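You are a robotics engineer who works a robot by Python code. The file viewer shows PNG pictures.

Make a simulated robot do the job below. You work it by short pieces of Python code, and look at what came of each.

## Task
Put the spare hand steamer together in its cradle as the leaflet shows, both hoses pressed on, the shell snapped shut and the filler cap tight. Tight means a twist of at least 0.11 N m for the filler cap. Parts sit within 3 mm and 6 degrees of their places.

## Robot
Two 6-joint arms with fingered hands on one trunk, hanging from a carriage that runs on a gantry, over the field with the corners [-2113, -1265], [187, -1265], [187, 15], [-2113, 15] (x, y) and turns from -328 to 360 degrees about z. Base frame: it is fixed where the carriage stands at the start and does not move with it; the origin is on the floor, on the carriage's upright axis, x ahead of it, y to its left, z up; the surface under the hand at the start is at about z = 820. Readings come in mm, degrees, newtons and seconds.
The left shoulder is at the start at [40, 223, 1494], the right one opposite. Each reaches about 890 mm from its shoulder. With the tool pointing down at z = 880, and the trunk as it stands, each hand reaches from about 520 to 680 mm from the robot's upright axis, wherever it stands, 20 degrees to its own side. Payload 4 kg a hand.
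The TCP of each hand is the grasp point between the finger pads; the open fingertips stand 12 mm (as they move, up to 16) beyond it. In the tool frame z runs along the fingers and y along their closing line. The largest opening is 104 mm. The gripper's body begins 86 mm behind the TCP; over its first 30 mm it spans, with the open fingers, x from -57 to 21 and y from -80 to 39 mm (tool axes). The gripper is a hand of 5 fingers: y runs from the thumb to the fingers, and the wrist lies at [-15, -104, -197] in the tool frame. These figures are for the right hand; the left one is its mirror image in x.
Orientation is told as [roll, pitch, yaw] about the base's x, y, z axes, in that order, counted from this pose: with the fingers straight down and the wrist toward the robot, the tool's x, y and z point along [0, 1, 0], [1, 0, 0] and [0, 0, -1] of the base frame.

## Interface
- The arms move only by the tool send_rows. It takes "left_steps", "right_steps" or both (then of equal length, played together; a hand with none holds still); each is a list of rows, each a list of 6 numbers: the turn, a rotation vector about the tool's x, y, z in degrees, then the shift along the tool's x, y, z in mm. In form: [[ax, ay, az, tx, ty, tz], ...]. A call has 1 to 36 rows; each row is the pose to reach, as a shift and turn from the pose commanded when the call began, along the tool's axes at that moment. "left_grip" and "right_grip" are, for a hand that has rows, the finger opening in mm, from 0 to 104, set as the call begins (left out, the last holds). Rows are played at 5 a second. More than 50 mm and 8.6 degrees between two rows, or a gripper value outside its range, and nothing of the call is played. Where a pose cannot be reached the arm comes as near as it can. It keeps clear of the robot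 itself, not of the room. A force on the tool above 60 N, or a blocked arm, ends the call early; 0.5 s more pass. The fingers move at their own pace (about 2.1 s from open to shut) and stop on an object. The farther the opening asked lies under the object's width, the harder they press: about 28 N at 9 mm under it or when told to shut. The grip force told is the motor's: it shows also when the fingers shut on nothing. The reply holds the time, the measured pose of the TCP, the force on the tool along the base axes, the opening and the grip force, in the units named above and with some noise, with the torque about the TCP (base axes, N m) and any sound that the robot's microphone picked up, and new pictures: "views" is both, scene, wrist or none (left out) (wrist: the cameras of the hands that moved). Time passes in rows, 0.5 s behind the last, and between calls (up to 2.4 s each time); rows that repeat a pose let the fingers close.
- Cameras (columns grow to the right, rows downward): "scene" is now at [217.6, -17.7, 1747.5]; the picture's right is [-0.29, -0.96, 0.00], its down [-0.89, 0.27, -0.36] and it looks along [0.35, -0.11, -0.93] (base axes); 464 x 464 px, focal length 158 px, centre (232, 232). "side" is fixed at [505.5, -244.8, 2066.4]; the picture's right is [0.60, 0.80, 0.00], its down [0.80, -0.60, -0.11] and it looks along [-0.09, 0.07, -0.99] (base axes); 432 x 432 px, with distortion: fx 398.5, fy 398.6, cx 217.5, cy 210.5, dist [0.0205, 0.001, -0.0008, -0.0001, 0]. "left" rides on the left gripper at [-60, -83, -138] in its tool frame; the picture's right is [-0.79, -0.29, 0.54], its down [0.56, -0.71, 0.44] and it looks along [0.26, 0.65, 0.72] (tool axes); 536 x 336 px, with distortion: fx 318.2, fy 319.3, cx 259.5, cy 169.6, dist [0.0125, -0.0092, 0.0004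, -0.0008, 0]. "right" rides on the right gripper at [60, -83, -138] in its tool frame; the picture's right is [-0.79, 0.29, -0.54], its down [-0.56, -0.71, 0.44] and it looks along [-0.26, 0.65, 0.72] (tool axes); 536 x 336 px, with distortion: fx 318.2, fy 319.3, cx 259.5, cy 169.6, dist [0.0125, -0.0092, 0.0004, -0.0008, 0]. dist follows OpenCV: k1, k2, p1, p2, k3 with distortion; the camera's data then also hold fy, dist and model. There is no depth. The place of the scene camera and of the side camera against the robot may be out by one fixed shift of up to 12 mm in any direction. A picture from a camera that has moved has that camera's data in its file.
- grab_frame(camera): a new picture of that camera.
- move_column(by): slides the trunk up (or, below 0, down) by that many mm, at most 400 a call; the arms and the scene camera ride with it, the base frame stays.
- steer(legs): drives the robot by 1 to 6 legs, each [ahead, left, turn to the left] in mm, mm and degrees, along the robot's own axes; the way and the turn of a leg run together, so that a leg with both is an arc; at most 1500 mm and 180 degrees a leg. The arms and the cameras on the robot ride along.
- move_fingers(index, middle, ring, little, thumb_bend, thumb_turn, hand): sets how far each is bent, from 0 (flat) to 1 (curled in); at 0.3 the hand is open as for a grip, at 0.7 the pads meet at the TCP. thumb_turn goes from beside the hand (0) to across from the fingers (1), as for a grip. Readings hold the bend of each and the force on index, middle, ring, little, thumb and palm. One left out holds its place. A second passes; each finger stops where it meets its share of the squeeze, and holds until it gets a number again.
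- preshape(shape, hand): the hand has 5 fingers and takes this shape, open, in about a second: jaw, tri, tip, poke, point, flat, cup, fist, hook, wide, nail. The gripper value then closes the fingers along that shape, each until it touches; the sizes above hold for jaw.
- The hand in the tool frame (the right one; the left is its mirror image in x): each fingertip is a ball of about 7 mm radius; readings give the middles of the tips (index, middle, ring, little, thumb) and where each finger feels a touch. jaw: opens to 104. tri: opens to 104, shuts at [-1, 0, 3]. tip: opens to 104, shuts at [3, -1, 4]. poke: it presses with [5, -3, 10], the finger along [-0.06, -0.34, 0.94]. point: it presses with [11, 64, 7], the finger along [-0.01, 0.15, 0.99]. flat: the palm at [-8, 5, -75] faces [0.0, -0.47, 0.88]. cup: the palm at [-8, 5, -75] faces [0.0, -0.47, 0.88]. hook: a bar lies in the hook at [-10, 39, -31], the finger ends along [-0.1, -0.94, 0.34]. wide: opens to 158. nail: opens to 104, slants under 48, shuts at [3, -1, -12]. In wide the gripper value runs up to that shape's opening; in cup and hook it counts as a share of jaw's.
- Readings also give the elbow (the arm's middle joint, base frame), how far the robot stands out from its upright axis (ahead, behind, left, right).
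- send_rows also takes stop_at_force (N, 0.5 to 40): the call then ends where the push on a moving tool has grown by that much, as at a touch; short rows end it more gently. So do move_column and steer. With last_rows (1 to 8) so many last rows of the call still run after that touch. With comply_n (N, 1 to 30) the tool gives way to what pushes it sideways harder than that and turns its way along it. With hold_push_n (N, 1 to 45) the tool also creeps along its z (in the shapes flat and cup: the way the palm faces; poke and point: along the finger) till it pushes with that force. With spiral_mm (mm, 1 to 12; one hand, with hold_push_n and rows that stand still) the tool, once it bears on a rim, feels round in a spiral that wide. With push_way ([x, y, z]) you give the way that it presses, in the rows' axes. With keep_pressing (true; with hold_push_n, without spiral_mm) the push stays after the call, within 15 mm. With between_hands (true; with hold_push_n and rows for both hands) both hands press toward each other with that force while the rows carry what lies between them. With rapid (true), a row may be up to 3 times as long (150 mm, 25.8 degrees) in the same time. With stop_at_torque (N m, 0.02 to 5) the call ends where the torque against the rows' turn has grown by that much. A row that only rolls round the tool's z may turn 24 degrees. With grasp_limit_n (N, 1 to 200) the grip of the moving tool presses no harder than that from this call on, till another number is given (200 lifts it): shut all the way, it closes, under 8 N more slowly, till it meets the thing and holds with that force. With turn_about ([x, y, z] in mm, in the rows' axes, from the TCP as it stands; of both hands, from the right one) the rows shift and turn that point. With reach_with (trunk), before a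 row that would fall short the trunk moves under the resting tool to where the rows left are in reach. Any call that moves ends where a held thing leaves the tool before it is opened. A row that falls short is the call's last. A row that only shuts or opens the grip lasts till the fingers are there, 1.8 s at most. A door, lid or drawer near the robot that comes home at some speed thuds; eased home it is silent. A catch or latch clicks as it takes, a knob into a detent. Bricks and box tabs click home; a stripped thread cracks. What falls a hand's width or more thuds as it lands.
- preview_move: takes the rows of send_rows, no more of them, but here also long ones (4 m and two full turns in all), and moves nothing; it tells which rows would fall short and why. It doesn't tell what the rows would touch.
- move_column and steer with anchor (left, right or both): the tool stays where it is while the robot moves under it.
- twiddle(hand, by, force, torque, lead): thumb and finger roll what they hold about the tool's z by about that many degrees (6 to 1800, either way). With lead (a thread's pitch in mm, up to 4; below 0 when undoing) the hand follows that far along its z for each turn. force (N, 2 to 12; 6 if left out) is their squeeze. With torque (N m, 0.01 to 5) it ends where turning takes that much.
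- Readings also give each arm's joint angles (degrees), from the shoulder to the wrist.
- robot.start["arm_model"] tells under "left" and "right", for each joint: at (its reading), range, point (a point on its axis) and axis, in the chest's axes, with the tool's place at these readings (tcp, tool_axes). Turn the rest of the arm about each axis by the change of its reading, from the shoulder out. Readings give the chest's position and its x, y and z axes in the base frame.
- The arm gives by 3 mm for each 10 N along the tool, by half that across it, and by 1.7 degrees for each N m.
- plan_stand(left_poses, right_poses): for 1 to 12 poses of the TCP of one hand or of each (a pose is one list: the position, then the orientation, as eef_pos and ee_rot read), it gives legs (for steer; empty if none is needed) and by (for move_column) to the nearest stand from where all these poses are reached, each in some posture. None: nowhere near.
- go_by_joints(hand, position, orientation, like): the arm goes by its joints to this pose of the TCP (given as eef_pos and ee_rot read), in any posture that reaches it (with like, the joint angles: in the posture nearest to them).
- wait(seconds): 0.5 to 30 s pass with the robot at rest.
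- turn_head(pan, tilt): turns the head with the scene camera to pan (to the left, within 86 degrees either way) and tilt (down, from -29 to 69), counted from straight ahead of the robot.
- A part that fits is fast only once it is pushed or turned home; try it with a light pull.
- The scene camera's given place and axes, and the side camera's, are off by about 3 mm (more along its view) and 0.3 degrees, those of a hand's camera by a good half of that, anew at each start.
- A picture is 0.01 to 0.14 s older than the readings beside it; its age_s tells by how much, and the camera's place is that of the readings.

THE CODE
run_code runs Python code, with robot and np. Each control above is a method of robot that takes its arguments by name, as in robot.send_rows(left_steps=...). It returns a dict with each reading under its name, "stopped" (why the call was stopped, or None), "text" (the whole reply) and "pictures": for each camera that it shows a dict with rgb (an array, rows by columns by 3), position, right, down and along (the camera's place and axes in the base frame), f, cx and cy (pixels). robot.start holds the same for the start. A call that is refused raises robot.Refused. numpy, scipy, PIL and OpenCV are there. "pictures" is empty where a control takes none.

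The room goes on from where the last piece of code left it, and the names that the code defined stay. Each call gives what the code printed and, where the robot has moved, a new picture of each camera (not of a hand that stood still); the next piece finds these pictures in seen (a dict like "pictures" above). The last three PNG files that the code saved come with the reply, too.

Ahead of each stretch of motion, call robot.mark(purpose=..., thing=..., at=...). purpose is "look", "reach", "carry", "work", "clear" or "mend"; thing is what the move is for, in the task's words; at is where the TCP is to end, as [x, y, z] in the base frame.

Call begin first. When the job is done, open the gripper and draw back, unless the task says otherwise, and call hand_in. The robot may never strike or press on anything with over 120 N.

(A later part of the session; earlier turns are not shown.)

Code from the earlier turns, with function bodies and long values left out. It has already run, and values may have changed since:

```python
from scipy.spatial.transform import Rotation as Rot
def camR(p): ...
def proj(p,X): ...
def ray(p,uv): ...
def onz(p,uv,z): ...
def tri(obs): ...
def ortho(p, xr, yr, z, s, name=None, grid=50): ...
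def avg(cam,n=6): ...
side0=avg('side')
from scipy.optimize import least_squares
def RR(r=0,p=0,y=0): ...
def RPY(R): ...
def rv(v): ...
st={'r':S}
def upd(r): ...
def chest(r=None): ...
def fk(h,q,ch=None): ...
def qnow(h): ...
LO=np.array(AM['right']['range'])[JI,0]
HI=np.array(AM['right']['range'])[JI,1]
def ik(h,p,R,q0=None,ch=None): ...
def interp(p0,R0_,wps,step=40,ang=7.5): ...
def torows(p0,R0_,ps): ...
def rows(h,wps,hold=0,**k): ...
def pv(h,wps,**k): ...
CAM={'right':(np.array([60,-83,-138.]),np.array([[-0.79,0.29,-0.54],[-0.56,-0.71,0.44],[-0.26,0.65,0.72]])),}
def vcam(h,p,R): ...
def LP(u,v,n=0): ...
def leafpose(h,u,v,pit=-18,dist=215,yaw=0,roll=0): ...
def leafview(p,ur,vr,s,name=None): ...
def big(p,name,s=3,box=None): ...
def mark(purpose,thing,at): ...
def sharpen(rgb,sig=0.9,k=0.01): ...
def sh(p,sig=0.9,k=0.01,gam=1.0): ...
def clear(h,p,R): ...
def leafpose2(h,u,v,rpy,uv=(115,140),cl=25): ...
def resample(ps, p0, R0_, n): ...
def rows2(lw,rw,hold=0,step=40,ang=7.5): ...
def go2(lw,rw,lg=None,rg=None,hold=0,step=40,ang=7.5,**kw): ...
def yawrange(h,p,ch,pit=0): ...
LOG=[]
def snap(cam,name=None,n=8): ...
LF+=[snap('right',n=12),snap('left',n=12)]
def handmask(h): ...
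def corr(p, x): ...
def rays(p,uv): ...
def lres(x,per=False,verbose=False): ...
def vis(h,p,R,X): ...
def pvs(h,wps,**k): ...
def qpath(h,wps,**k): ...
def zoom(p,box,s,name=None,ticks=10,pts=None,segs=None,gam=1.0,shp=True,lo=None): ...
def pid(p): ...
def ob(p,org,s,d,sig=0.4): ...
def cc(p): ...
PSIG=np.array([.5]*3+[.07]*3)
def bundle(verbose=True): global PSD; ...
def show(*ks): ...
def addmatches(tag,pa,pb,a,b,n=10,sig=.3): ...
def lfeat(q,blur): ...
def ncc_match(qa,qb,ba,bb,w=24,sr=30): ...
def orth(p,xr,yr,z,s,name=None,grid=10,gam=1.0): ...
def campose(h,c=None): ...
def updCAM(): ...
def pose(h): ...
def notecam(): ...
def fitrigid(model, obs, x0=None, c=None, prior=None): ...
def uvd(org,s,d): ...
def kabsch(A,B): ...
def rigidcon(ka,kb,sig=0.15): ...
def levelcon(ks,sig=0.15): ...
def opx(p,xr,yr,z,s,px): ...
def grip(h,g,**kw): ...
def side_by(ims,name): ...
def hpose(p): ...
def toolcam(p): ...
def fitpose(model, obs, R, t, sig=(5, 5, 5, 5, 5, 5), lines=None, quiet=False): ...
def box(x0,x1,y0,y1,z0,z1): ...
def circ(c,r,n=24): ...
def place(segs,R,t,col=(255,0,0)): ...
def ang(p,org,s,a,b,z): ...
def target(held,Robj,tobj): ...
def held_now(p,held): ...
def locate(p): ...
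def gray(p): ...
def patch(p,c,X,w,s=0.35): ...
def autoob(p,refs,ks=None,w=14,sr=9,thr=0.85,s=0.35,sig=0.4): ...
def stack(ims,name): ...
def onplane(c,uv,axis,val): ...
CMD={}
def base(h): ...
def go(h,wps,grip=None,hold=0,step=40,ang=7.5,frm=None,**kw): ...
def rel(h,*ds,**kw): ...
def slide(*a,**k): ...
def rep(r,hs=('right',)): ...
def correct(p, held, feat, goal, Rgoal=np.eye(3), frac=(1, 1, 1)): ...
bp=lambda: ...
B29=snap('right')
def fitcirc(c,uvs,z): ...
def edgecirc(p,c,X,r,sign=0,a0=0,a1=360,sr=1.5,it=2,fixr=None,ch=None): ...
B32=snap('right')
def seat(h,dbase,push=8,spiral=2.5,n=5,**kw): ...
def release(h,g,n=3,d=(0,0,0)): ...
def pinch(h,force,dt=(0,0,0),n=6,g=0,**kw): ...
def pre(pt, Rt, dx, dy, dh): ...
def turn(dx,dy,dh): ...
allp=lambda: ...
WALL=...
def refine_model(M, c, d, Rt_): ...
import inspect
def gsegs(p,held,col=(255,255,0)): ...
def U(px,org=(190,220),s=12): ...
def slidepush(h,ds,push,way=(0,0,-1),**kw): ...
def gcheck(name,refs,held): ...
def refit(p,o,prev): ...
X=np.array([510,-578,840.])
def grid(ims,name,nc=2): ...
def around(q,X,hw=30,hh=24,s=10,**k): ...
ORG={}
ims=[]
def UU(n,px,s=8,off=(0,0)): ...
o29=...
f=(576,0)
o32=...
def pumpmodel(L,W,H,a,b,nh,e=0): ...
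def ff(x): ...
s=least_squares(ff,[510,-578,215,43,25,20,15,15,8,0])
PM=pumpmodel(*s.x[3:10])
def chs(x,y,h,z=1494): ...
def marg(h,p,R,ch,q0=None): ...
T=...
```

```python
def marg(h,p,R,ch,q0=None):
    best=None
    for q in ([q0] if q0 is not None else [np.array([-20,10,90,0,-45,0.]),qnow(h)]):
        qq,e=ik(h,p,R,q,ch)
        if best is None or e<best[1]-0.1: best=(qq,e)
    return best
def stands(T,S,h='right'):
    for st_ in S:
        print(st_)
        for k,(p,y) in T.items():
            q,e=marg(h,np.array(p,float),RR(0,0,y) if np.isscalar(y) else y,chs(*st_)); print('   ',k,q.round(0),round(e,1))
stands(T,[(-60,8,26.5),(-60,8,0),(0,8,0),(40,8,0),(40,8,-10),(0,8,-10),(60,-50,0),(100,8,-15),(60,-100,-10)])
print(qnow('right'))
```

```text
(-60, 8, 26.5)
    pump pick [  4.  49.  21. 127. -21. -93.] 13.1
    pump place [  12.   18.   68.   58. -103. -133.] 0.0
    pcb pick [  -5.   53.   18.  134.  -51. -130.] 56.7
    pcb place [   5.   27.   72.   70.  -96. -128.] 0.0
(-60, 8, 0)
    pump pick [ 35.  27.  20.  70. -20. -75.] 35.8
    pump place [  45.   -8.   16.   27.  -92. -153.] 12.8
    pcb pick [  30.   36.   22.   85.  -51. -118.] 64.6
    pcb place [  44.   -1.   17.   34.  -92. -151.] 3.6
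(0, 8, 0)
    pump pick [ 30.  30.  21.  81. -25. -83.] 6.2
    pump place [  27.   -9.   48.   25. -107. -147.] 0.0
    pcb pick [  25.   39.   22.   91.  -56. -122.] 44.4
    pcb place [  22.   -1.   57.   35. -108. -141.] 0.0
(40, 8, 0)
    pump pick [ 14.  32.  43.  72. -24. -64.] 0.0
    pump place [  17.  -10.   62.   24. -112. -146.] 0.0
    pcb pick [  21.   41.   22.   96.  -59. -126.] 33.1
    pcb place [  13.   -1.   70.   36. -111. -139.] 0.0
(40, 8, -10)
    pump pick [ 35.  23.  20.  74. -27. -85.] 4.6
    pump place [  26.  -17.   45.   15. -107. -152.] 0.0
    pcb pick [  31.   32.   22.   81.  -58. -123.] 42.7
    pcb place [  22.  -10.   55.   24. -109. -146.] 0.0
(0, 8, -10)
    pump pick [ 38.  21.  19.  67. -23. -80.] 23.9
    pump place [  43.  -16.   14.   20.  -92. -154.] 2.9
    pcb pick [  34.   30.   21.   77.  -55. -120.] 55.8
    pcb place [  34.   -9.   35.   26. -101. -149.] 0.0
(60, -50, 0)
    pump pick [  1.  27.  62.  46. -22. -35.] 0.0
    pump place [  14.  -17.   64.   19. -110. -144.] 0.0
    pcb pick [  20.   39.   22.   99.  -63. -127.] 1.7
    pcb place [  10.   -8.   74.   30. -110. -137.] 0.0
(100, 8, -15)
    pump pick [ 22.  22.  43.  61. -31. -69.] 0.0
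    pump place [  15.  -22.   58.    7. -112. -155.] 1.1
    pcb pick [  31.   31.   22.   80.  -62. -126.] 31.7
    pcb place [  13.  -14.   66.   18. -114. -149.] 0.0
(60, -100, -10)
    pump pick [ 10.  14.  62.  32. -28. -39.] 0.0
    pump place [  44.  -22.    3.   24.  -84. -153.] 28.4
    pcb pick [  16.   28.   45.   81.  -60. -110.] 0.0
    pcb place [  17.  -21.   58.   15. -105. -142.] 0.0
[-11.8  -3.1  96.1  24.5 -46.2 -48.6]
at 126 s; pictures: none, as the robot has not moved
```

```python
def cost(q,e,h='right'):
    c=(e/1.0)**2
    c+=max(0,-4-q[1])**2*0.3+max(0,40-q[2])**2*0.03+max(0,abs(q[4])-98)**2*0.1+max(0,abs(q[5])-150)**2*0.1+max(0,abs(q[3])-140)**2*0.1+max(0,15-abs(q[4]))**2*0.1+max(0,q[2]-125)**2*0.1
    return c
def beststand(T,x0,h='right',zs=(1494,),xs=None,ys=None,hs=None,top=6,pen=(0.01,0.01,0.1,0.02)):
    res=[]
    for z in zs:
      for x in xs:
        for y in ys:
          for hd in hs:
            c=0;qs=[]
            for k,(p,yw) in T.items():
                q,e=ik(h,np.array(p,float),RR(0,0,yw) if np.isscalar(yw) else yw,np.array([0,15,80,30,-60,-float(np.clip((yw if np.isscalar(yw) else 0)-hd+30,-100,140))*(1 if h=='right' else -1)]),chs(x,y,hd,z)); c+=cost(q,e); qs.append(q.round(0))
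            c+=abs(x-x0[0])*pen[0]+abs(y-x0[1])*pen[1]+abs(hd-x0[2])*pen[2]+abs(z-x0[3])*pen[3]
            res.append((c,(x,y,hd,z),qs))
    res.sort(key=lambda a:a[0])
    for r in res[:top]: print(round(r[0],1),r[1],*[q.astype(int).tolist() for q in r[2]])
T1={k:T[k] for k in ('pump pick','pump place')}
import time;t0=time.time()
beststand(T1,(-60,8,26,1494),zs=(1494,1420),xs=(-20,30,80),ys=(8,-40,-90),hs=(0,13,26))
print(time.time()-t0)
```

```text
2.3 (80, 8, 26, 1494) [-33, 41, 52, 31, 14, 17] [-13, 15, 97, 58, -101, -124]
3.9 (30, 8, 26, 1494) [-20, 40, 34, 0, 21, 42] [-5, 16, 89, 59, -102, -126]
6.7 (80, -90, 26, 1494) [-41, 50, 78, 141, 13, -83] [-6, 0, 93, 43, -104, -124]
7.1 (80, 8, 26, 1420) [-58, 65, 81, 112, 19, -37] [-16, 21, 113, 66, -104, -111]
8.4 (-20, -90, 13, 1494) [-2, 31, 58, 33, -15, -13] [23, -7, 56, 32, -103, -136]
8.5 (80, -40, 26, 1494) [-40, 50, 71, 117, 9, -60] [-9, 7, 96, 50, -103, -123]
4.301537275314331
at 126 s; pictures: none, as the robot has not moved
```

```python
mark('clear','cord grommet',[395,10,960])
r=release('right',28,d=(0,0,2.5))
CMD.pop('right',None)
p0,R0=pose('right')
r=go('right',[(p0+[0,0,25],R0),(np.array([392,0,960.]),RR(0,0,50))])
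B59=snap('right','B59')
zoom(cc(B59),(130,150,330,310),5,'a.png',segs=WALL,gam=0.6)
```

```text
right t 127.1 p [392.0, 19.4, 877.4] rot [-5.5, -7.7, 60.7] F [0.5, -0.5, 0.6] T [-0.01, 0.01, 0.0] open 17.6 gf 0.0 ff [0.1, 0.0, 0.1, 0.0, 0.4, 0.0]
right t 129.3 p [394.8, -2.0, 959.2] rot [-7.4, -14.1, 110.8] F [-0.2, -0.5, 0.0] T [0.0, -0.01, 0.01] open 29.5 gf 0.0 ff [0.0, 0.0, 0.0, 0.0, 0.0, 0.1]
at 129 s; pictures: scene, right, side, a.png
```

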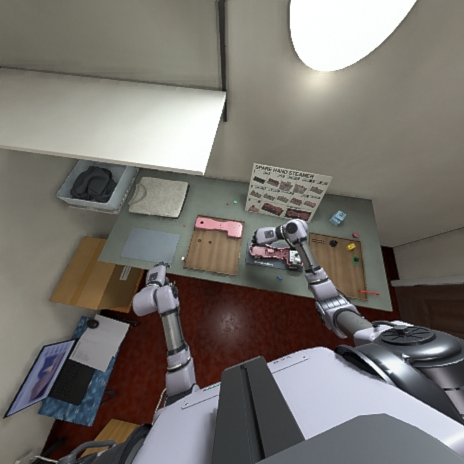

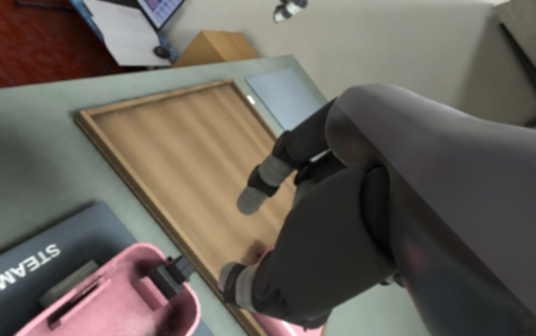

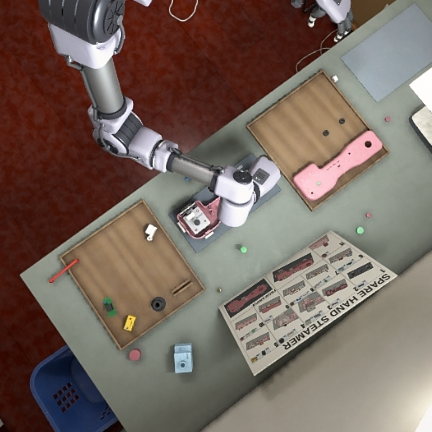

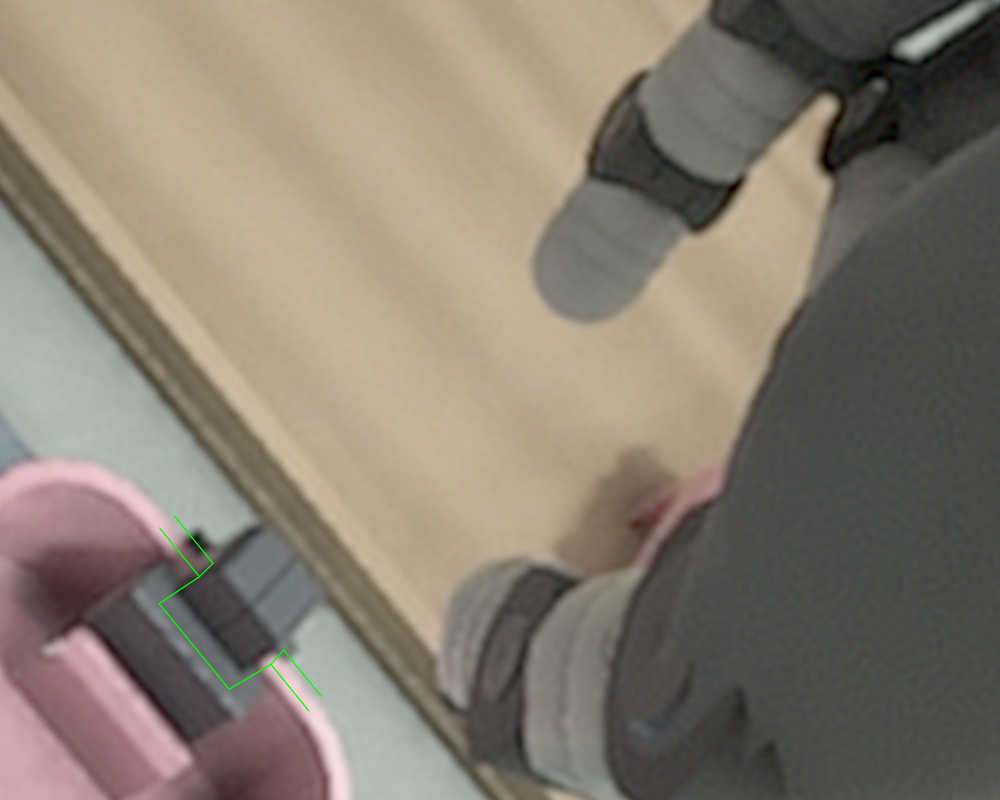

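```python
import types,dis
used={}
def names(co):
    out=set(i.argval for i in dis.get_instructions(co) if i.opname in('LOAD_GLOBAL','LOAD_NAME'))
    for k in co.co_consts:
        if isinstance(k,types.CodeType): out|=names(k)
    return out
for k_,v_ in list(globals().items()):
    if isinstance(v_,types.FunctionType) and v_.__globals__ is globals():
        for n_ in names(v_.__code__):
            if n_ in globals() and not isinstance(globals()[n_],types.ModuleType): used.setdefault(n_,[]).append(k_)
print({k:v for k,v in used.items() if len(k)<=4 or k in('grid','cost','around','stands','marg','refit','time')})
```

```text
{'camR': ['proj', 'ray', 'notecam', 'corr', 'rays', 'campose', 'hpose'], 'KD': ['proj', 'ray', 'rays'], 'ray': ['onz', 'tri', 'onplane', 'refine_model'], 'proj': ['tri', 'ortho', 'leafview', 'lres', 'vis', 'zoom', 'bundle', 'ncc_match', 'fitrigid', 'opx', 'fitpose', 'locate', 'patch', 'autoob', 'edgecirc', 'refit', 'around', 'ff'], 'R0': ['RR', 'RPY'], 'Rot': ['RR', 'RPY', 'rv', 'pose', 'chest', 'interp', 'torows', 'go', 'resample', 'correct', 'gcheck', 'refit'], 'st': ['upd', 'pose', 'chest', 'qnow', 'snap', 'notecam', '_slide'], 'RR': ['pose', 'leafpose', 'leafpose2', 'yawrange', 'notecam', 'stands', 'beststand'], 'JI': ['fk', 'qnow'], 'AM': ['fk'], 'LO': ['ik'], 'HI': ['ik'], 'fk': ['ik'], 'qnow': ['ik', 'qpath', 'marg'], 'pose': ['rows', 'go', 'rows2', 'qpath', 'slide', 'base', 'seat', 'release', 'slidepush'], 'CMD': ['go', 'slide', 'base', 'seat', 'pinch', 'turn', 'slidepush'], 'base': ['go', 'rel'], 'rep': ['go', 'go2', 'grip', '_slide', 'seat', 'release', 'pinch', 'slidepush'], 'upd': ['go', 'go2', 'grip', '_slide', 'seat', 'release', 'pinch', 'slidepush'], 'rows': ['pv', 'pvs'], 'P': ['vcam'], 'CAM': ['vcam', 'leafpose', 'leafpose2', 'campose',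 'updCAM'], 'L0': ['LP', 'leafview', 'clear'], 'Lu': ['LP', 'leafview', 'lres'], 'Ln': ['LP', 'clear', 'leafpose2', 'lres'], 'Lv': ['LP', 'leafview', 'lres'], 'LP': ['leafpose', 'leafpose2', 'lres', 'ncc_match'], 'crop': ['big'], 'ik': ['yawrange', 'qpath', 'marg', 'beststand'], 'LOG': ['snap'], 'avg': ['snap'], 'CT': ['notecam', 'updCAM'], 'rv': ['corr', 'fitrigid', 'rel', 'fitpose', 'correct', 'pre', 'gcheck', 'refit', 'ff', 'chs'], 'MT': ['lres'], 'LF': ['lres'], 'LFc': ['lres'], 'corr': ['lres', 'cc', 'bundle', 'hpose', 'toolcam', 'locate'], 'rays': ['lres'], 'vcam': ['vis', 'hpose', 'toolcam'], 'PICS': ['pid', 'cc', 'bundle'], 'OBS': ['ob', 'bundle', 'addmatches', 'locate', 'autoob'], 'pid': ['ob', 'addmatches', 'locate', 'autoob'], 'MNT': ['cc', 'bundle', 'hpose', 'toolcam', 'locate'], 'PN': ['cc', 'bundle', 'locate'], 'cc': ['bundle', 'ncc_match', 'orth', 'hpose', 'ang', 'autoob', 'gcheck', 'around', 'ff'], 'CONS': ['bundle', 'rigidcon', 'levelcon'], 'PSIG': ['bundle', 'locate'], 'MSIG': ['bundle'], 'tri': ['bundle'], 'PT': ['bundle', 'show', 'locate', 'autoob', 'bp', 'allp', 'gcheck'], 'PSD': ['show'], 'rng': ['addmatches'], 'sh': ['orth'], 'go': ['rel'], 'onz': ['ang', 'autoob', 'fitcirc'], 'gray': ['patch', 'edgecirc'], 'GSEG': ['gsegs'], 'zoom': ['gcheck', 'around'], 'WALL': ['gcheck'], 'snap': ['gcheck'], 'GM': ['refit'], 'GH5': ['refit'], 'U': ['refit'], 'o48': ['refit'], 'c48': ['refit'], 'ORG': ['UU'], 'B29': ['ff'], 'o29': ['ff'], 'o32': ['ff'], 'B32': ['ff'], 'chs': ['stands', 'beststand'], 'marg': ['stands'], 'cost': ['beststand']}
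at 129 s; pictures: none, as the robot has not moved
```

```python
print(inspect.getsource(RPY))
_RREF=np.array([[0,1,0],[1,0,0],[0,0,-1.]]).T
def RR(r=0,p=0,y=0): return Rot.from_euler('xyz',[r,p,y],degrees=True).as_matrix()@_RREF
def RPY(R): return Rot.from_matrix(R@_RREF.T).as_euler('xyz',degrees=True)
R0=_RREF
st['rightkey']=None; st['leftkey']=None; CMD.clear()
print(pose('right')[0],RPY(pose('right')[1]),st['r']['right_ee_rot'], RPY(fk('right',qnow('right'))[1]))
print({k:np.shape(v) for k,v in CAM.items()} if isinstance(CAM,dict) else CAM)
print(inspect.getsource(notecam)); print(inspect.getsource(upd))
stands(T,[(-60,8,26.5),(0,8,0),(40,8,0),(40,8,-10),(60,-50,0),(60,-100,-10)])
beststand(T1,(-60,8,26,1494),zs=(1494,),xs=(-60,-20,30,80),ys=(8,-40,-90,-150),hs=(-20,-10,0,13,26))
```

```text
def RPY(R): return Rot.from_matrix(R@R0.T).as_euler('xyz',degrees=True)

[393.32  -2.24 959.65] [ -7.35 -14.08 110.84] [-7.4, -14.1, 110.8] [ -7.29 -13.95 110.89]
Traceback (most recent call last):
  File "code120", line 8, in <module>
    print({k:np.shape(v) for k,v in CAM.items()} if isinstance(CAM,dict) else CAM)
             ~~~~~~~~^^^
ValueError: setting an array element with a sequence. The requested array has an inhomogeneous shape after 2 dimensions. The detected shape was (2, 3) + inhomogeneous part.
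at 129 s; pictures: none, as the robot has not moved
```

```python
stands(T,[(-60,8,26.5),(0,8,0),(40,8,0),(40,8,-10),(60,-50,0),(60,-100,-10)])
beststand(T1,(-60,8,26,1494),zs=(1494,),xs=(-60,-20,30,80),ys=(8,-40,-90,-150),hs=(-20,-10,0,13,26))
```

```text
(-60, 8, 26.5)
    pump pick [ 15.  38.  12.   3. -18.  71.] 2.7
    pump place [ -7.  20.  92.  55. -70. -71.] 0.0
    pcb pick [ -3.  50.  21. 120. -24. -65.] 3.6
    pcb place [-14.  29.  94.  62. -59. -64.] 0.0
(0, 8, 0)
    pump pick [ 35.  21.   6. -31. -18.  74.] 6.3
    pump place [  7.  -9.  80.  29. -87. -91.] 0.0
    pcb pick [ 16.  33.  36.  62. -29. -39.] 0.0
    pcb place [  3.  -1.  85.  36. -83. -83.] 0.0
(40, 8, 0)
    pump pick [ 19.  22.  34. -15. -31.  63.] 0.0
    pump place [ -0. -10.  88.  27. -88. -91.] 0.0
    pcb pick [  4.  36.  50.  60. -28. -29.] 0.0
    pcb place [ -4.  -1.  93.  36. -83. -82.] 0.0
(40, 8, -10)
    pump pick [ 39.  14.   4. -42. -17.  76.] 4.8
    pump place [  6. -18.  79.  19. -90. -98.] 0.0
    pcb pick [ 22.  27.  37.  54. -32. -42.] 0.0
    pcb place [  4. -10.  84.  27. -87. -91.] 0.0
(60, -50, 0)
    pump pick [  8.  18.  53. -18. -41.  67.] 0.0
    pump place [ -3. -19.  89.  18. -86. -92.] 0.0
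    pcb pick [ -8.  32.  67.  40. -26.  -7.] 0.0
    pcb place [ -7. -10.  95.  27. -83. -84.] 0.0
(60, -100, -10)
    pump pick [ 16.   5.  48. -32. -40.  64.] 0.0
    pump place [   6.  -22.   70.   24.  -85. -100.] 43.6
    pcb pick [  1.  19.  69.  27. -35. -12.] 0.0
    pcb place [ -1. -22.  83.  18. -84. -92.] 13.0
0.5 (-20, 8, 26, 1494) [-6, 39, 39, 4, -28, 83] [-13, 19, 98, 53, -69, -70]
0.6 (-60, -40, 26, 1494) [1, 36, 38, -1, -33, 82] [-3, 12, 91, 47, -72, -70]
0.9 (-20, -40, 26, 1494) [-11, 37, 51, -1, -37, 90] [-9, 11, 97, 45, -72, -69]
0.9 (30, 8, 26, 1494) [-20, 40, 52, 1, -30, 94] [-21, 16, 105, 50, -67, -69]
1.0 (-60, -90, 26, 1494) [-2, 33, 49, -5, -41, 87] [0, 5, 88, 40, -73, -70]
1.4 (30, -40, 26, 1494) [-23, 38, 61, -3, -38, 99] [-17, 8, 104, 42, -71, -69]
at 129 s; pictures: none, as the robot has not moved
```

```python
beststand(T,(-60,8,26,1494),zs=(1494,),xs=(-20,20,60),ys=(8,-30,-70),hs=(8,16,26))
Xp=np.array([432,-597,832.]); ims=[]
for n in ['B29','B30','B31','B32']:
    im,ORG[n]=around(globals()[n],Xp,hw=50,hh=40,s=6,gam=0.8); ims.append(im)
print(ORG); grid(ims,'a.png')
leafview(LF[4],(0,170),(85,190),7,'b.png')
leafview(LF[2],(0,170),(85,190),7,'c.png')
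```

```text
0.5 (-20, 8, 26, 1494) [-6, 39, 39, 4, -28, 83] [-13, 19, 98, 53, -69, -70] [-20, 51, 39, 124, -16, -56] [-21, 28, 100, 59, -57, -62]
1.3 (20, 8, 26, 1494) [-18, 40, 50, 2, -30, 92] [-19, 17, 104, 50, -68, -69] [-30, 52, 45, 141, -13, -67] [-27, 27, 106, 57, -55, -61]
1.8 (-20, -30, 16, 1494) [6, 30, 42, -7, -35, 76] [-1, 2, 90, 38, -80, -78] [-13, 42, 56, 57, -16, -4] [-7, 10, 95, 45, -72, -69]
1.8 (20, 8, 16, 1494) [-1, 34, 45, -2, -33, 77] [-9, 6, 98, 42, -79, -77] [-18, 46, 54, 81, -14, -24] [-15, 16, 101, 50, -69, -69]
2.2 (-20, -70, 16, 1494) [4, 28, 49, -11, -41, 79] [1, -4, 88, 32, -79, -78] [-17, 38, 63, 36, -17, 16] [-5, 4, 94, 38, -74, -69]
2.8 (20, 8, 8, 1494) [12, 28, 38, -9, -32, 68] [-3, -2, 92, 35, -85, -84] [-4, 41, 51, 69, -22, -26] [-7, 8, 96, 43, -78, -76]
{'B29': (np.int64(189), np.int64(76)), 'B32': (np.int64(171), np.int64(62)), 'B38': (np.int64(340), np.int64(115)), 'B28': (np.int64(406), np.int64(263)), 'B30': (np.int64(184), np.int64(35)), 'B31': (np.int64(184), np.int64(34))}
at 129 s; pictures: a.png, b.png, c.png
```

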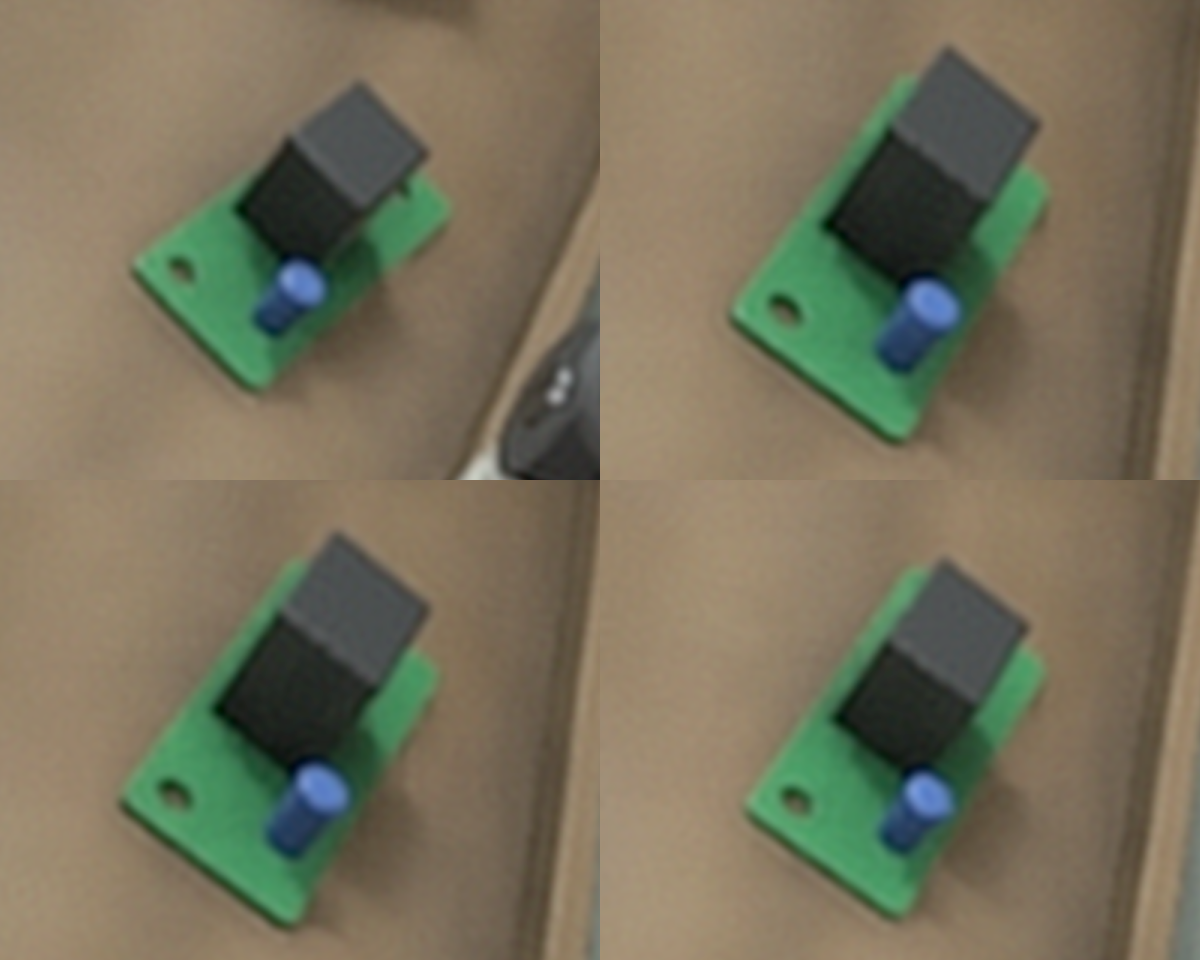

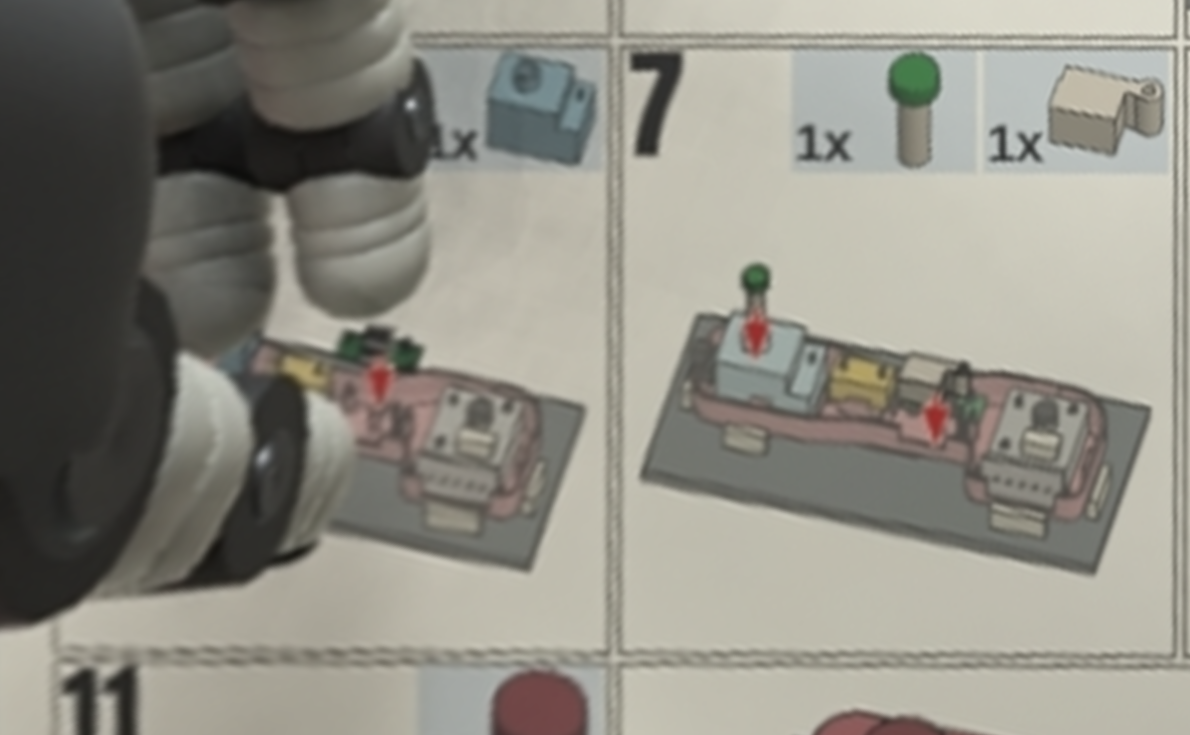

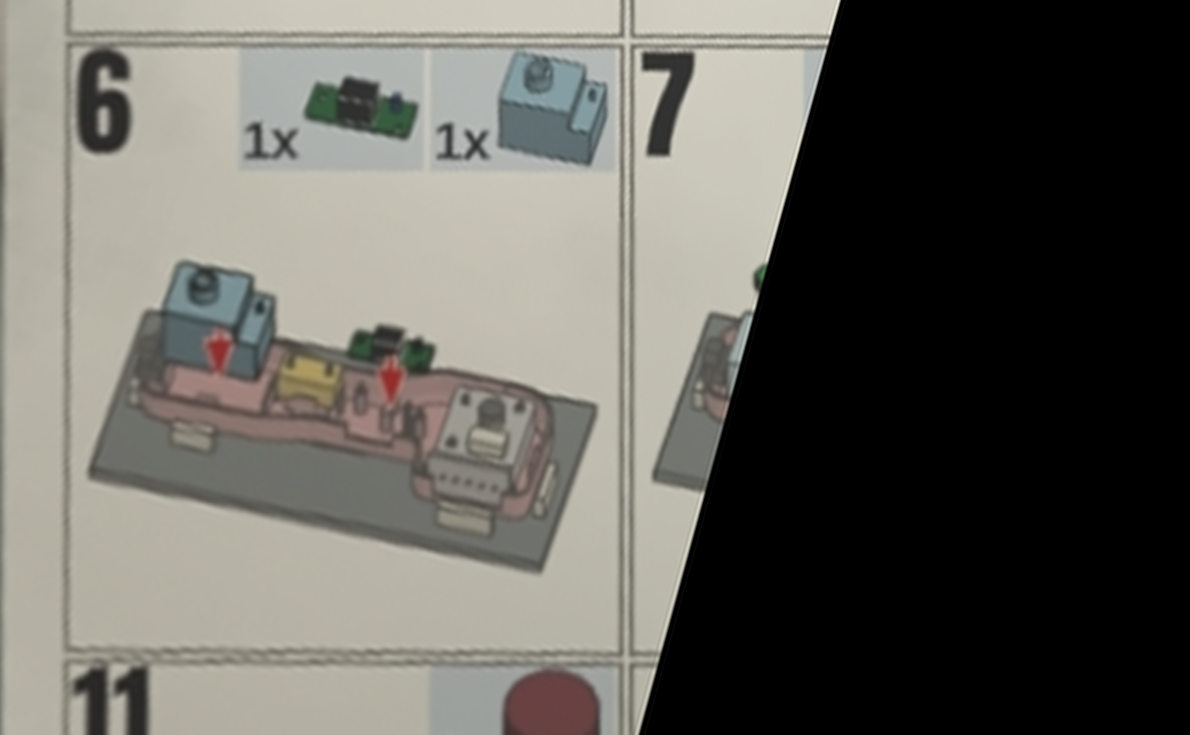

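```python
mark('reach','pump',[510,-574,847])
r=upd(robot.preshape(shape='tri',hand='right'))
c_=chest()[0]; r=turn(25-c_[0],-5-c_[1],8-26.5)
print(pose('left')[0])
B60=snap('right','B60')
Rp=RR(0,0,-54.4)
wp=[(np.array([508,-570,895.]),Rp)]
print(pvs('right',wp))
```

```text
right t 131.8 p [448.5, -171.4, 959.1] rot [-7.3, -14.0, 92.0] F [-0.1, -0.4, 0.8] T [0.01, 0.0, -0.01] open 101.7 gf 0.1 ff [0.1, 0.0, 0.0, 0.0, 0.0, 0.0]
left t 131.8 p [362.1, 281.6, 955.2] rot [-0.2, -0.2, 7.8] F [-0.1, 0.2, -0.5] T [0.0, 0.0, -0.02] open 69.8 gf 0.0 ff [0.0, 0.0, 0.0, 0.0, 0.0, 0.0]
[24.9, -17.0, 7.5] [21.6, -19.4, 1493.7]
[361.62 282.15 955.22]
every row is in reach
at 132 s; pictures: scene, right, left, side
```

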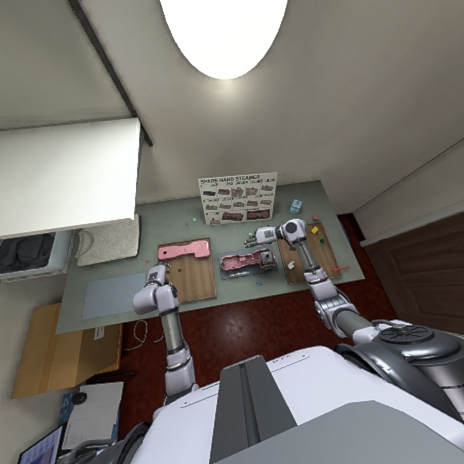

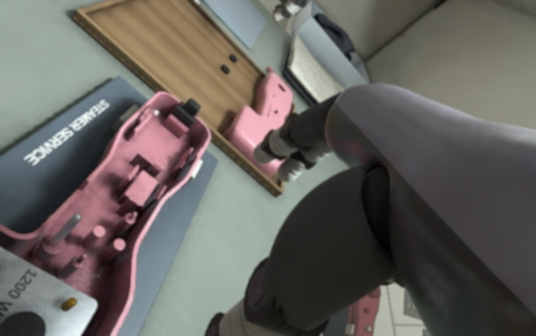

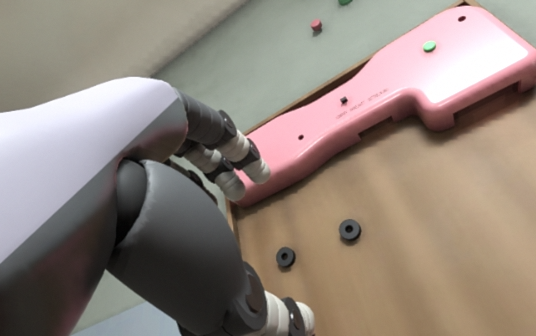

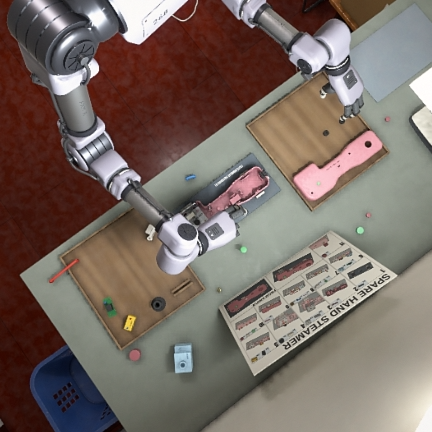

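```python
A10=snap('left','A10')
r=go('right',[(np.array([495,-480,945.]),RR(0,0,-20)),(np.array([509,-572,888.]),Rp)],grip=62,hold=1)
B61=snap('right','B61')
def psegs(R,t,M=None,col=(0,255,255)):
    M=M or PM; f=lambda ks:[R@np.array(M[k],float)+t for k in ks]
    return [(f(['tRf','tRn','tBn','tBf','tRf']),col),(f(['bRf','bRn','bBn','bBf','bRf']),col),(f(['tRf','bRf']),col),(f(['tRn','bRn']),col),(f(['tBn','bBn']),col),(f(['tBf','bBf']),col),(f(['nR0','nR1']),col),(f(['nB0','nB1']),col)]
im,org=around(B61,[511,-573,840],hw=60,hh=50,s=8,gam=0.8,segs=psegs(rv([0,0,215.6]),np.array([511,-573,827.]))); im.save('a.png'); print(org)
```

```text
right t 136.4 p [507.4, -572.0, 888.8] rot [0.1, 0.1, -54.4] F [0.0, -1.1, -0.1] T [0.02, -0.04, -0.02] open 62.1 gf 0.0 ff [0.0, 0.0, 0.1, 0.0, 0.0, 0.0]
(np.int64(148), np.int64(204))
at 136 s; pictures: scene, right, side, a.png
```

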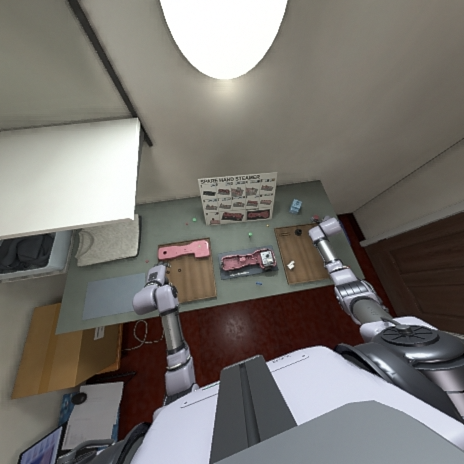

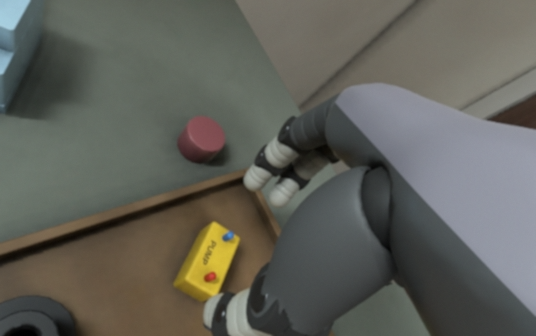

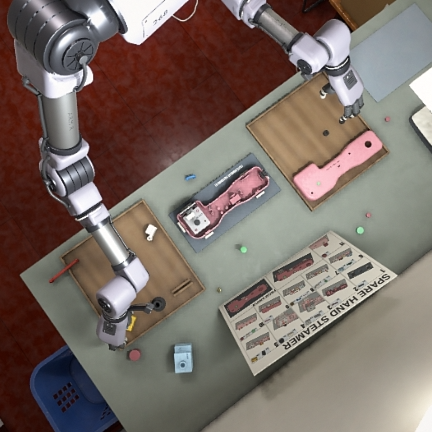

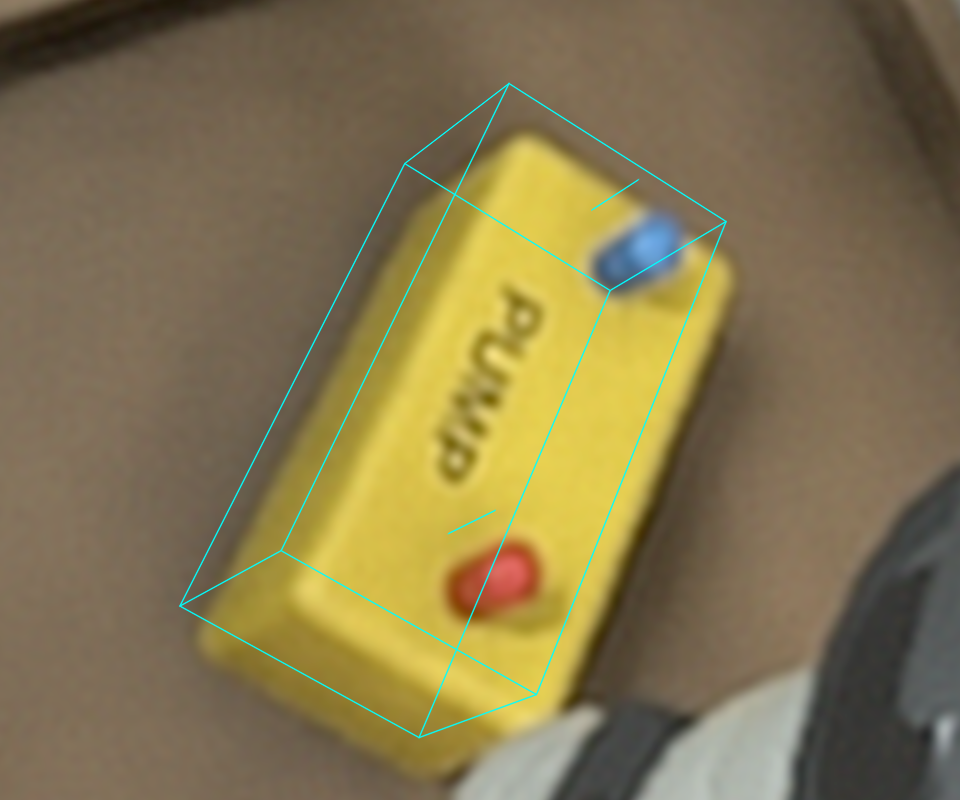

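```python
ORG['B61']=org
o61={k:UU('B61',v) for k,v in {'tBf':(522,122),'tBn':(745,268),'tRf':(292,605),'bRf':(190,648),'bBf':(412,208),'bRn':(428,790),'nB0':(614,272),'nB1':(660,238),'nR0':(472,594),'nR1':(516,566)}.items()}
def fitobj(modelfn,x0,obs,z0=827.0,psig=None,zsig=0.7,prior=None):
    # x: px,py,yaw,z,dims...; every picture may shift a little
    nd=len(x0); psig=PSIG*1.6 if psig is None else psig
    def ff(x):
        M=modelfn(*x[4:nd]); R=rv([0,0,x[2]]); t=np.array([x[0],x[1],x[3]]); out=[]
        for i,(q,o) in enumerate(obs):
            c=corr(cc(q),x[nd+6*i:nd+6*i+6])
            out+=[(proj(c,R@np.array(M[k],float)+t)-o[k])/0.45 for k in o]
        for i in range(len(obs)): out.append(x[nd+6*i:nd+6*i+6]/psig)
        out.append([(x[3]-z0)/zsig])
        if prior is not None: out.append((x[4:nd]-np.array(x0[4:]))/np.array(prior))
        return np.concatenate(out)
    s=least_squares(ff,np.r_[x0,np.zeros(6*len(obs))],loss='soft_l1',f_scale=2); sd=np.sqrt(np.diag(np.linalg.inv(s.jac.T@s.jac+1e-9*np.eye(len(s.x)))))
    n=sum(2*len(o) for q,o in obs)
    print('x',s.x[:nd].round(2),'+-',sd[:nd].round(1),'rms px',np.sqrt(np.mean((s.fun[:n]*.45)**2)).round(2),'max',np.abs(s.fun[:n]*.45).max().round(1)); print('cam shifts',s.x[nd:].reshape(-1,6).round(1).tolist())
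    return s.x[:nd]
PUMPX=fitobj(pumpmodel,[510,-573,215,827,42,23,21,14.5,14.5,8,0],[(B29,o29),(B32,o32),(B61,o61)])
PM=pumpmodel(*PUMPX[4:])
Rn,tn=fitpose(PM,[(cc(B61),o61)],rv([0,0,PUMPX[2]]),np.array([PUMPX[0],PUMPX[1],PUMPX[3]]),sig=(5,5,.3,.1,.1,5))
print(tn,Rot.from_matrix(Rn).as_euler('xyz',degrees=True), hpose(B61)[0], pose('right')[0])
```

```text
x [ 508.48 -571.71  215.26  828.49   41.36   22.28   21.08   13.91   14.3     8.24    0.54] +- [0.9 0.7 0.3 0.8 0.3 0.2 0.3 0.2 0.2 0.3 0.2] rms px 0.47 max 1.2
cam shifts [[-0.4, 1.2, 0.0, -0.1, -0.1, -0.0], [-0.6, 0.1, -0.1, -0.0, -0.1, 0.0], [-0.5, -0.8, 0.7, 0.1, -0.0, -0.0]]
fit [-1.33  0.28  0.13  0.02 -0.01 -0.18] +- [0.1  0.18 0.29 0.1  0.1  0.27] res px [ 0.1  0.8 -0.4  0.2  0.1 -0.5 -0.1  0.6  0.6 -0.3  0.4 -0.3 -0.4 -0.4 -0.1  0.1 -0.5 -0.3  0.1  0.5]
[ 507.15 -571.42  828.63] [  -0.01    0.01 -144.92] [ 507.81 -571.93  889.16] [ 507.61 -571.97  888.98]
at 136 s; pictures: none, as the robot has not moved
```

```python
print(st['r']['right_fingertips'])
for q in LOG:
    rd=q.get('rd')
    if rd and q['cam']=='right' and rd.get('right_shape')=='tri': print(rd['time_s'],rd['right_opening'],rd['right_grasp_force'],rd['right_fingertips'][0],rd['right_fingertips'][1],rd['right_fingertips'][4])
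```

```text
[[8.9, 37.7, 3.4], [-10.6, 38.7, 3.5], [-26.5, -7.5, -56.2], [-41.8, -10.4, -62.0], [-0.5, -38.6, 2.7]]
33.6 30.8 0.0 [7.5, 22.2, 3.9] [-9.5, 21.7, 2.8] [0.1, -22.4, 2.7]
36.4 0.0 16.1 [5.7, 6.7, 3.2] [-9.6, 6.3, 4.2] [0.1, -7.2, 3.4]
37.5 0.0 15.8 [5.7, 6.7, 3.2] [-9.6, 6.3, 4.2] [0.1, -7.2, 3.4]
40.7 0.0 15.5 [5.7, 6.7, 3.2] [-9.6, 6.3, 4.2] [0.1, -7.2, 3.4]
41.6 0.0 15.9 [5.7, 6.7, 3.2] [-9.6, 6.3, 4.2] [0.1, -7.2, 3.4]
43.6 0.4 16.2 [6.3, 5.9, 2.5] [-9.9, 5.8, 3.1] [0.1, -7.2, 3.4]
44.5 0.8 16.0 [6.3, 5.9, 2.5] [-9.6, 5.0, 3.3] [-0.6, -8.0, 3.3]
46.6 14.3 0.0 [6.4, 13.3, 3.7] [-9.5, 13.1, 3.3] [0.5, -15.0, 3.4]
49.4 82.1 0.0 [9.7, 47.4, 3.7] [-10.1, 46.8, 4.7] [-0.2, -47.8, 2.8]
50.6 76.6 0.1 [8.8, 43.6, 4.9] [-9.9, 43.0, 3.2] [-0.3, -44.3, 3.4]
52.1 47.9 25.4 [8.1, 30.8, 3.3] [-10.3, 30.0, 4.1] [-1.6, -35.1, 3.8]
55.0 46.2 24.1 [8.1, 30.8, 3.3] [-10.3, 30.0, 4.1] [-1.6, -35.1, 3.8]
55.7 45.7 25.3 [8.1, 30.8, 3.3] [-10.3, 30.0, 4.1] [-0.3, -36.3, 2.2]
58.2 45.3 24.8 [8.1, 30.8, 3.3] [-10.3, 30.0, 4.1] [-1.3, -35.8, 2.7]
60.5 63.8 0.1 [9.1, 37.9, 3.7] [-9.8, 37.5, 4.0] [0.9, -38.8, 2.9]
62.9 32.9 0.1 [8.1, 23.8, 3.8] [-9.0, 25.1, 4.1] [-0.9, -24.5, 3.6]
64.9 28.9 0.0 [6.7, 20.7, 4.0] [-10.3, 20.3, 3.4] [-0.3, -21.1, 3.5]
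66.6 5.9 11.9 [5.9, 8.2, 4.7] [-10.2, 8.7, 3.7] [0.2, -14.2, 2.5]
68.7 4.8 11.8 [5.6, 8.0, 5.4] [-10.1, 9.2, 2.6] [-0.5, -14.8, 2.6]
68.7 4.8 11.8 [5.6, 8.0, 5.4] [-10.1, 9.2, 2.6] [-0.5, -14.8, 2.6]
69.3 4.8 11.7 [5.6, 8.0, 5.4] [-10.1, 9.2, 2.6] [-0.5, -14.8, 2.6]
70.4 4.7 11.6 [5.6, 8.0, 5.4] [-10.1, 9.2, 2.6] [-0.5, -14.8, 2.6]
73.3 4.2 12.1 [6.5, 6.9, 5.5] [-9.4, 8.0, 2.6] [0.0, -15.8, 4.6]
76.5 16.1 0.1 [7.7, 14.8, 4.0] [-10.4, 15.3, 3.2] [0.1, -16.1, 3.0]
131.8 101.7 0.1 [11.2, 59.1, 3.3] [-9.9, 59.4, 3.9] [-0.1, -58.4, 2.2]
136.4 62.1 0.0 [8.9, 37.7, 3.4] [-10.6, 38.7, 3.5] [-0.5, -38.6, 2.7]
at 136 s; pictures: none, as the robot has not moved
```

```python
Rp=RR(0,0,215.1-270)
tp=np.array([tn[0],tn[1],847.8])+1.1*Rp[:,0]
print(tp)
r=go('right',[(tp+[0,0,15],Rp),(tp,Rp)],grip=58,hold=1,step=25)
B62=snap('right','B62')
im,org=around(B62,[tn[0],tn[1],842],hw=60,hh=50,s=8,gam=0.8,segs=psegs(Rn,tn)); im.save('a.png'); print(org,hpose(B62)[0]); ORG['B62']=org
```

```text
[ 508.05 -570.79  847.8 ]
right t 137.4 p [506.7, -570.0, 848.5] rot [0.1, 0.1, -54.7] F [-0.3, -0.6, 0.4] T [0.0, -0.02, -0.01] open 57.7 gf 0.0 ff [0.0, 0.0, 0.1, 0.0, 0.1, 0.1]
(np.int64(184), np.int64(189)) [ 506.88 -570.16  848.21]
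at 137 s; pictures: scene, right, side, a.png
```

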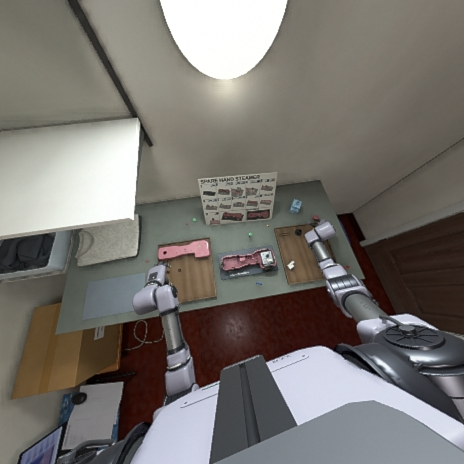

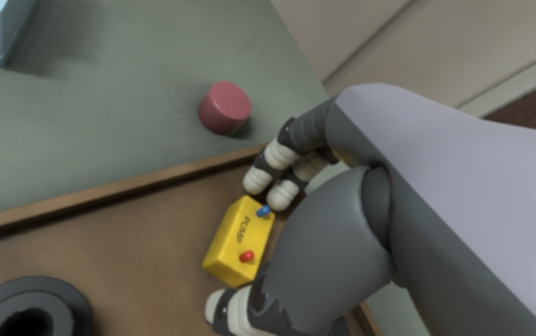

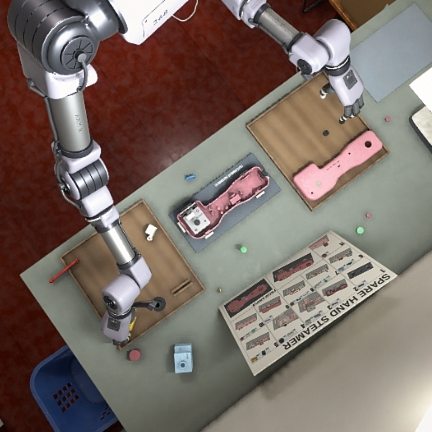

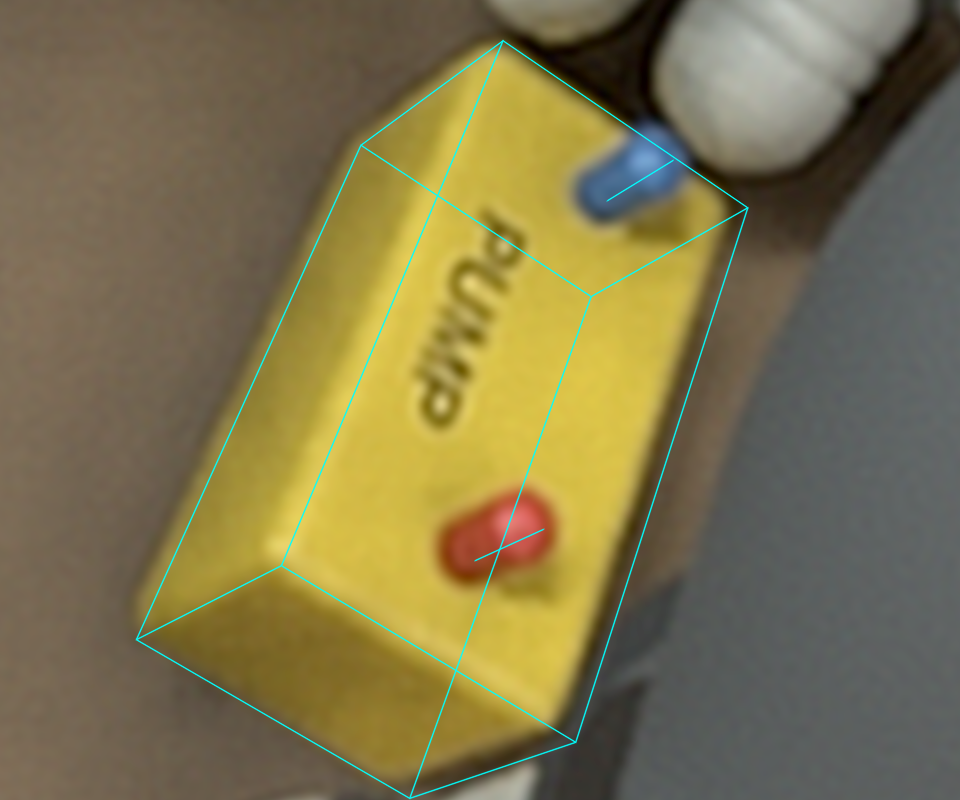

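```python
o62={k:UU('B62',v) for k,v in {'tBf':(494,32),'tBn':(736,203),'tRf':(268,553),'tRn':(556,720),'bRf':(127,618),'bBf':(357,135),'bRn':(397,788),'nB0':(600,196),'nB1':(662,152),'nR0':(466,553),'nR1':(528,520)}.items()}
PUMPX=fitobj(pumpmodel,[508,-572,215,827,42,23,21,14.5,14.5,8,0],[(B29,o29),(B32,o32),(B61,o61),(B62,o62)],psig=PSIG*1.3)
PM=pumpmodel(*PUMPX[4:])
Rn,tn=fitpose(PM,[(cc(B62),o62)],rv([0,0,PUMPX[2]]),np.array([PUMPX[0],PUMPX[1],PUMPX[3]]),sig=(5,5,1,.1,.1,5))
t_,R_=hpose(B62); print(tn,'top centre in tool',R_.T@(tn+[0,0,PUMPX[6]]-t_))
```

```text
x [ 508.23 -571.6   214.89  828.72   41.25   22.14   20.95   14.03   14.2     8.22    0.67] +- [0.5 0.5 0.2 0.7 0.2 0.2 0.2 0.2 0.2 0.2 0.1] rms px 0.47 max 1.4
cam shifts [[-0.5, 1.1, 0.1, -0.1, -0.1, -0.0], [-0.8, 0.0, -0.1, -0.0, -0.1, 0.0], [-0.4, -0.6, 0.7, 0.1, -0.0, 0.0], [0.4, -0.3, -0.3, 0.0, -0.0, -0.1]]
fit [-0.12  0.1  -0.66 -0.02 -0.01 -0.39] +- [0.08 0.33 0.47 0.1  0.1  0.22] res px [ 0.2  0.1  0.1 -0.2  0.1 -0.5  0.4  1.  -0.1  0.7 -0.2  0.3 -0.1 -0.4 -0.2 -0.2  0.2  0.2 -0.5 -0.4  0.2 -0.2]
[ 508.11 -571.51  828.06] top centre in tool [ 0.23  1.81 -0.8 ]
at 137 s; pictures: none, as the robot has not moved
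```

```python
r=pinch('right',18,dt=(1.3,1.8,0.6),n=5)
print(r['right_touch'])
```

```text
right t 138.8 p [509.5, -569.8, 848.0] rot [0.1, 0.1, -54.7] F [-0.2, -0.2, -0.4] T [-0.02, 0.03, 0.0] open 36.3 gf 18.3 ff [7.7, 7.1, 0.0, 0.0, 14.8, 0.0]
  tips [[8.3, 25.2, 3.8], [-9.9, 25.2, 4.0], [-26.2, -7.0, -58.2], [-42.4, -10.3, -64.8], [-0.2, -27.1, 3.4]]
[[8.6, 20.5, 4.2], [-9.7, 19.6, 3.4], None, None, [-0.2, -21.9, 3.3]]
at 139 s; pictures: scene, right, side
```

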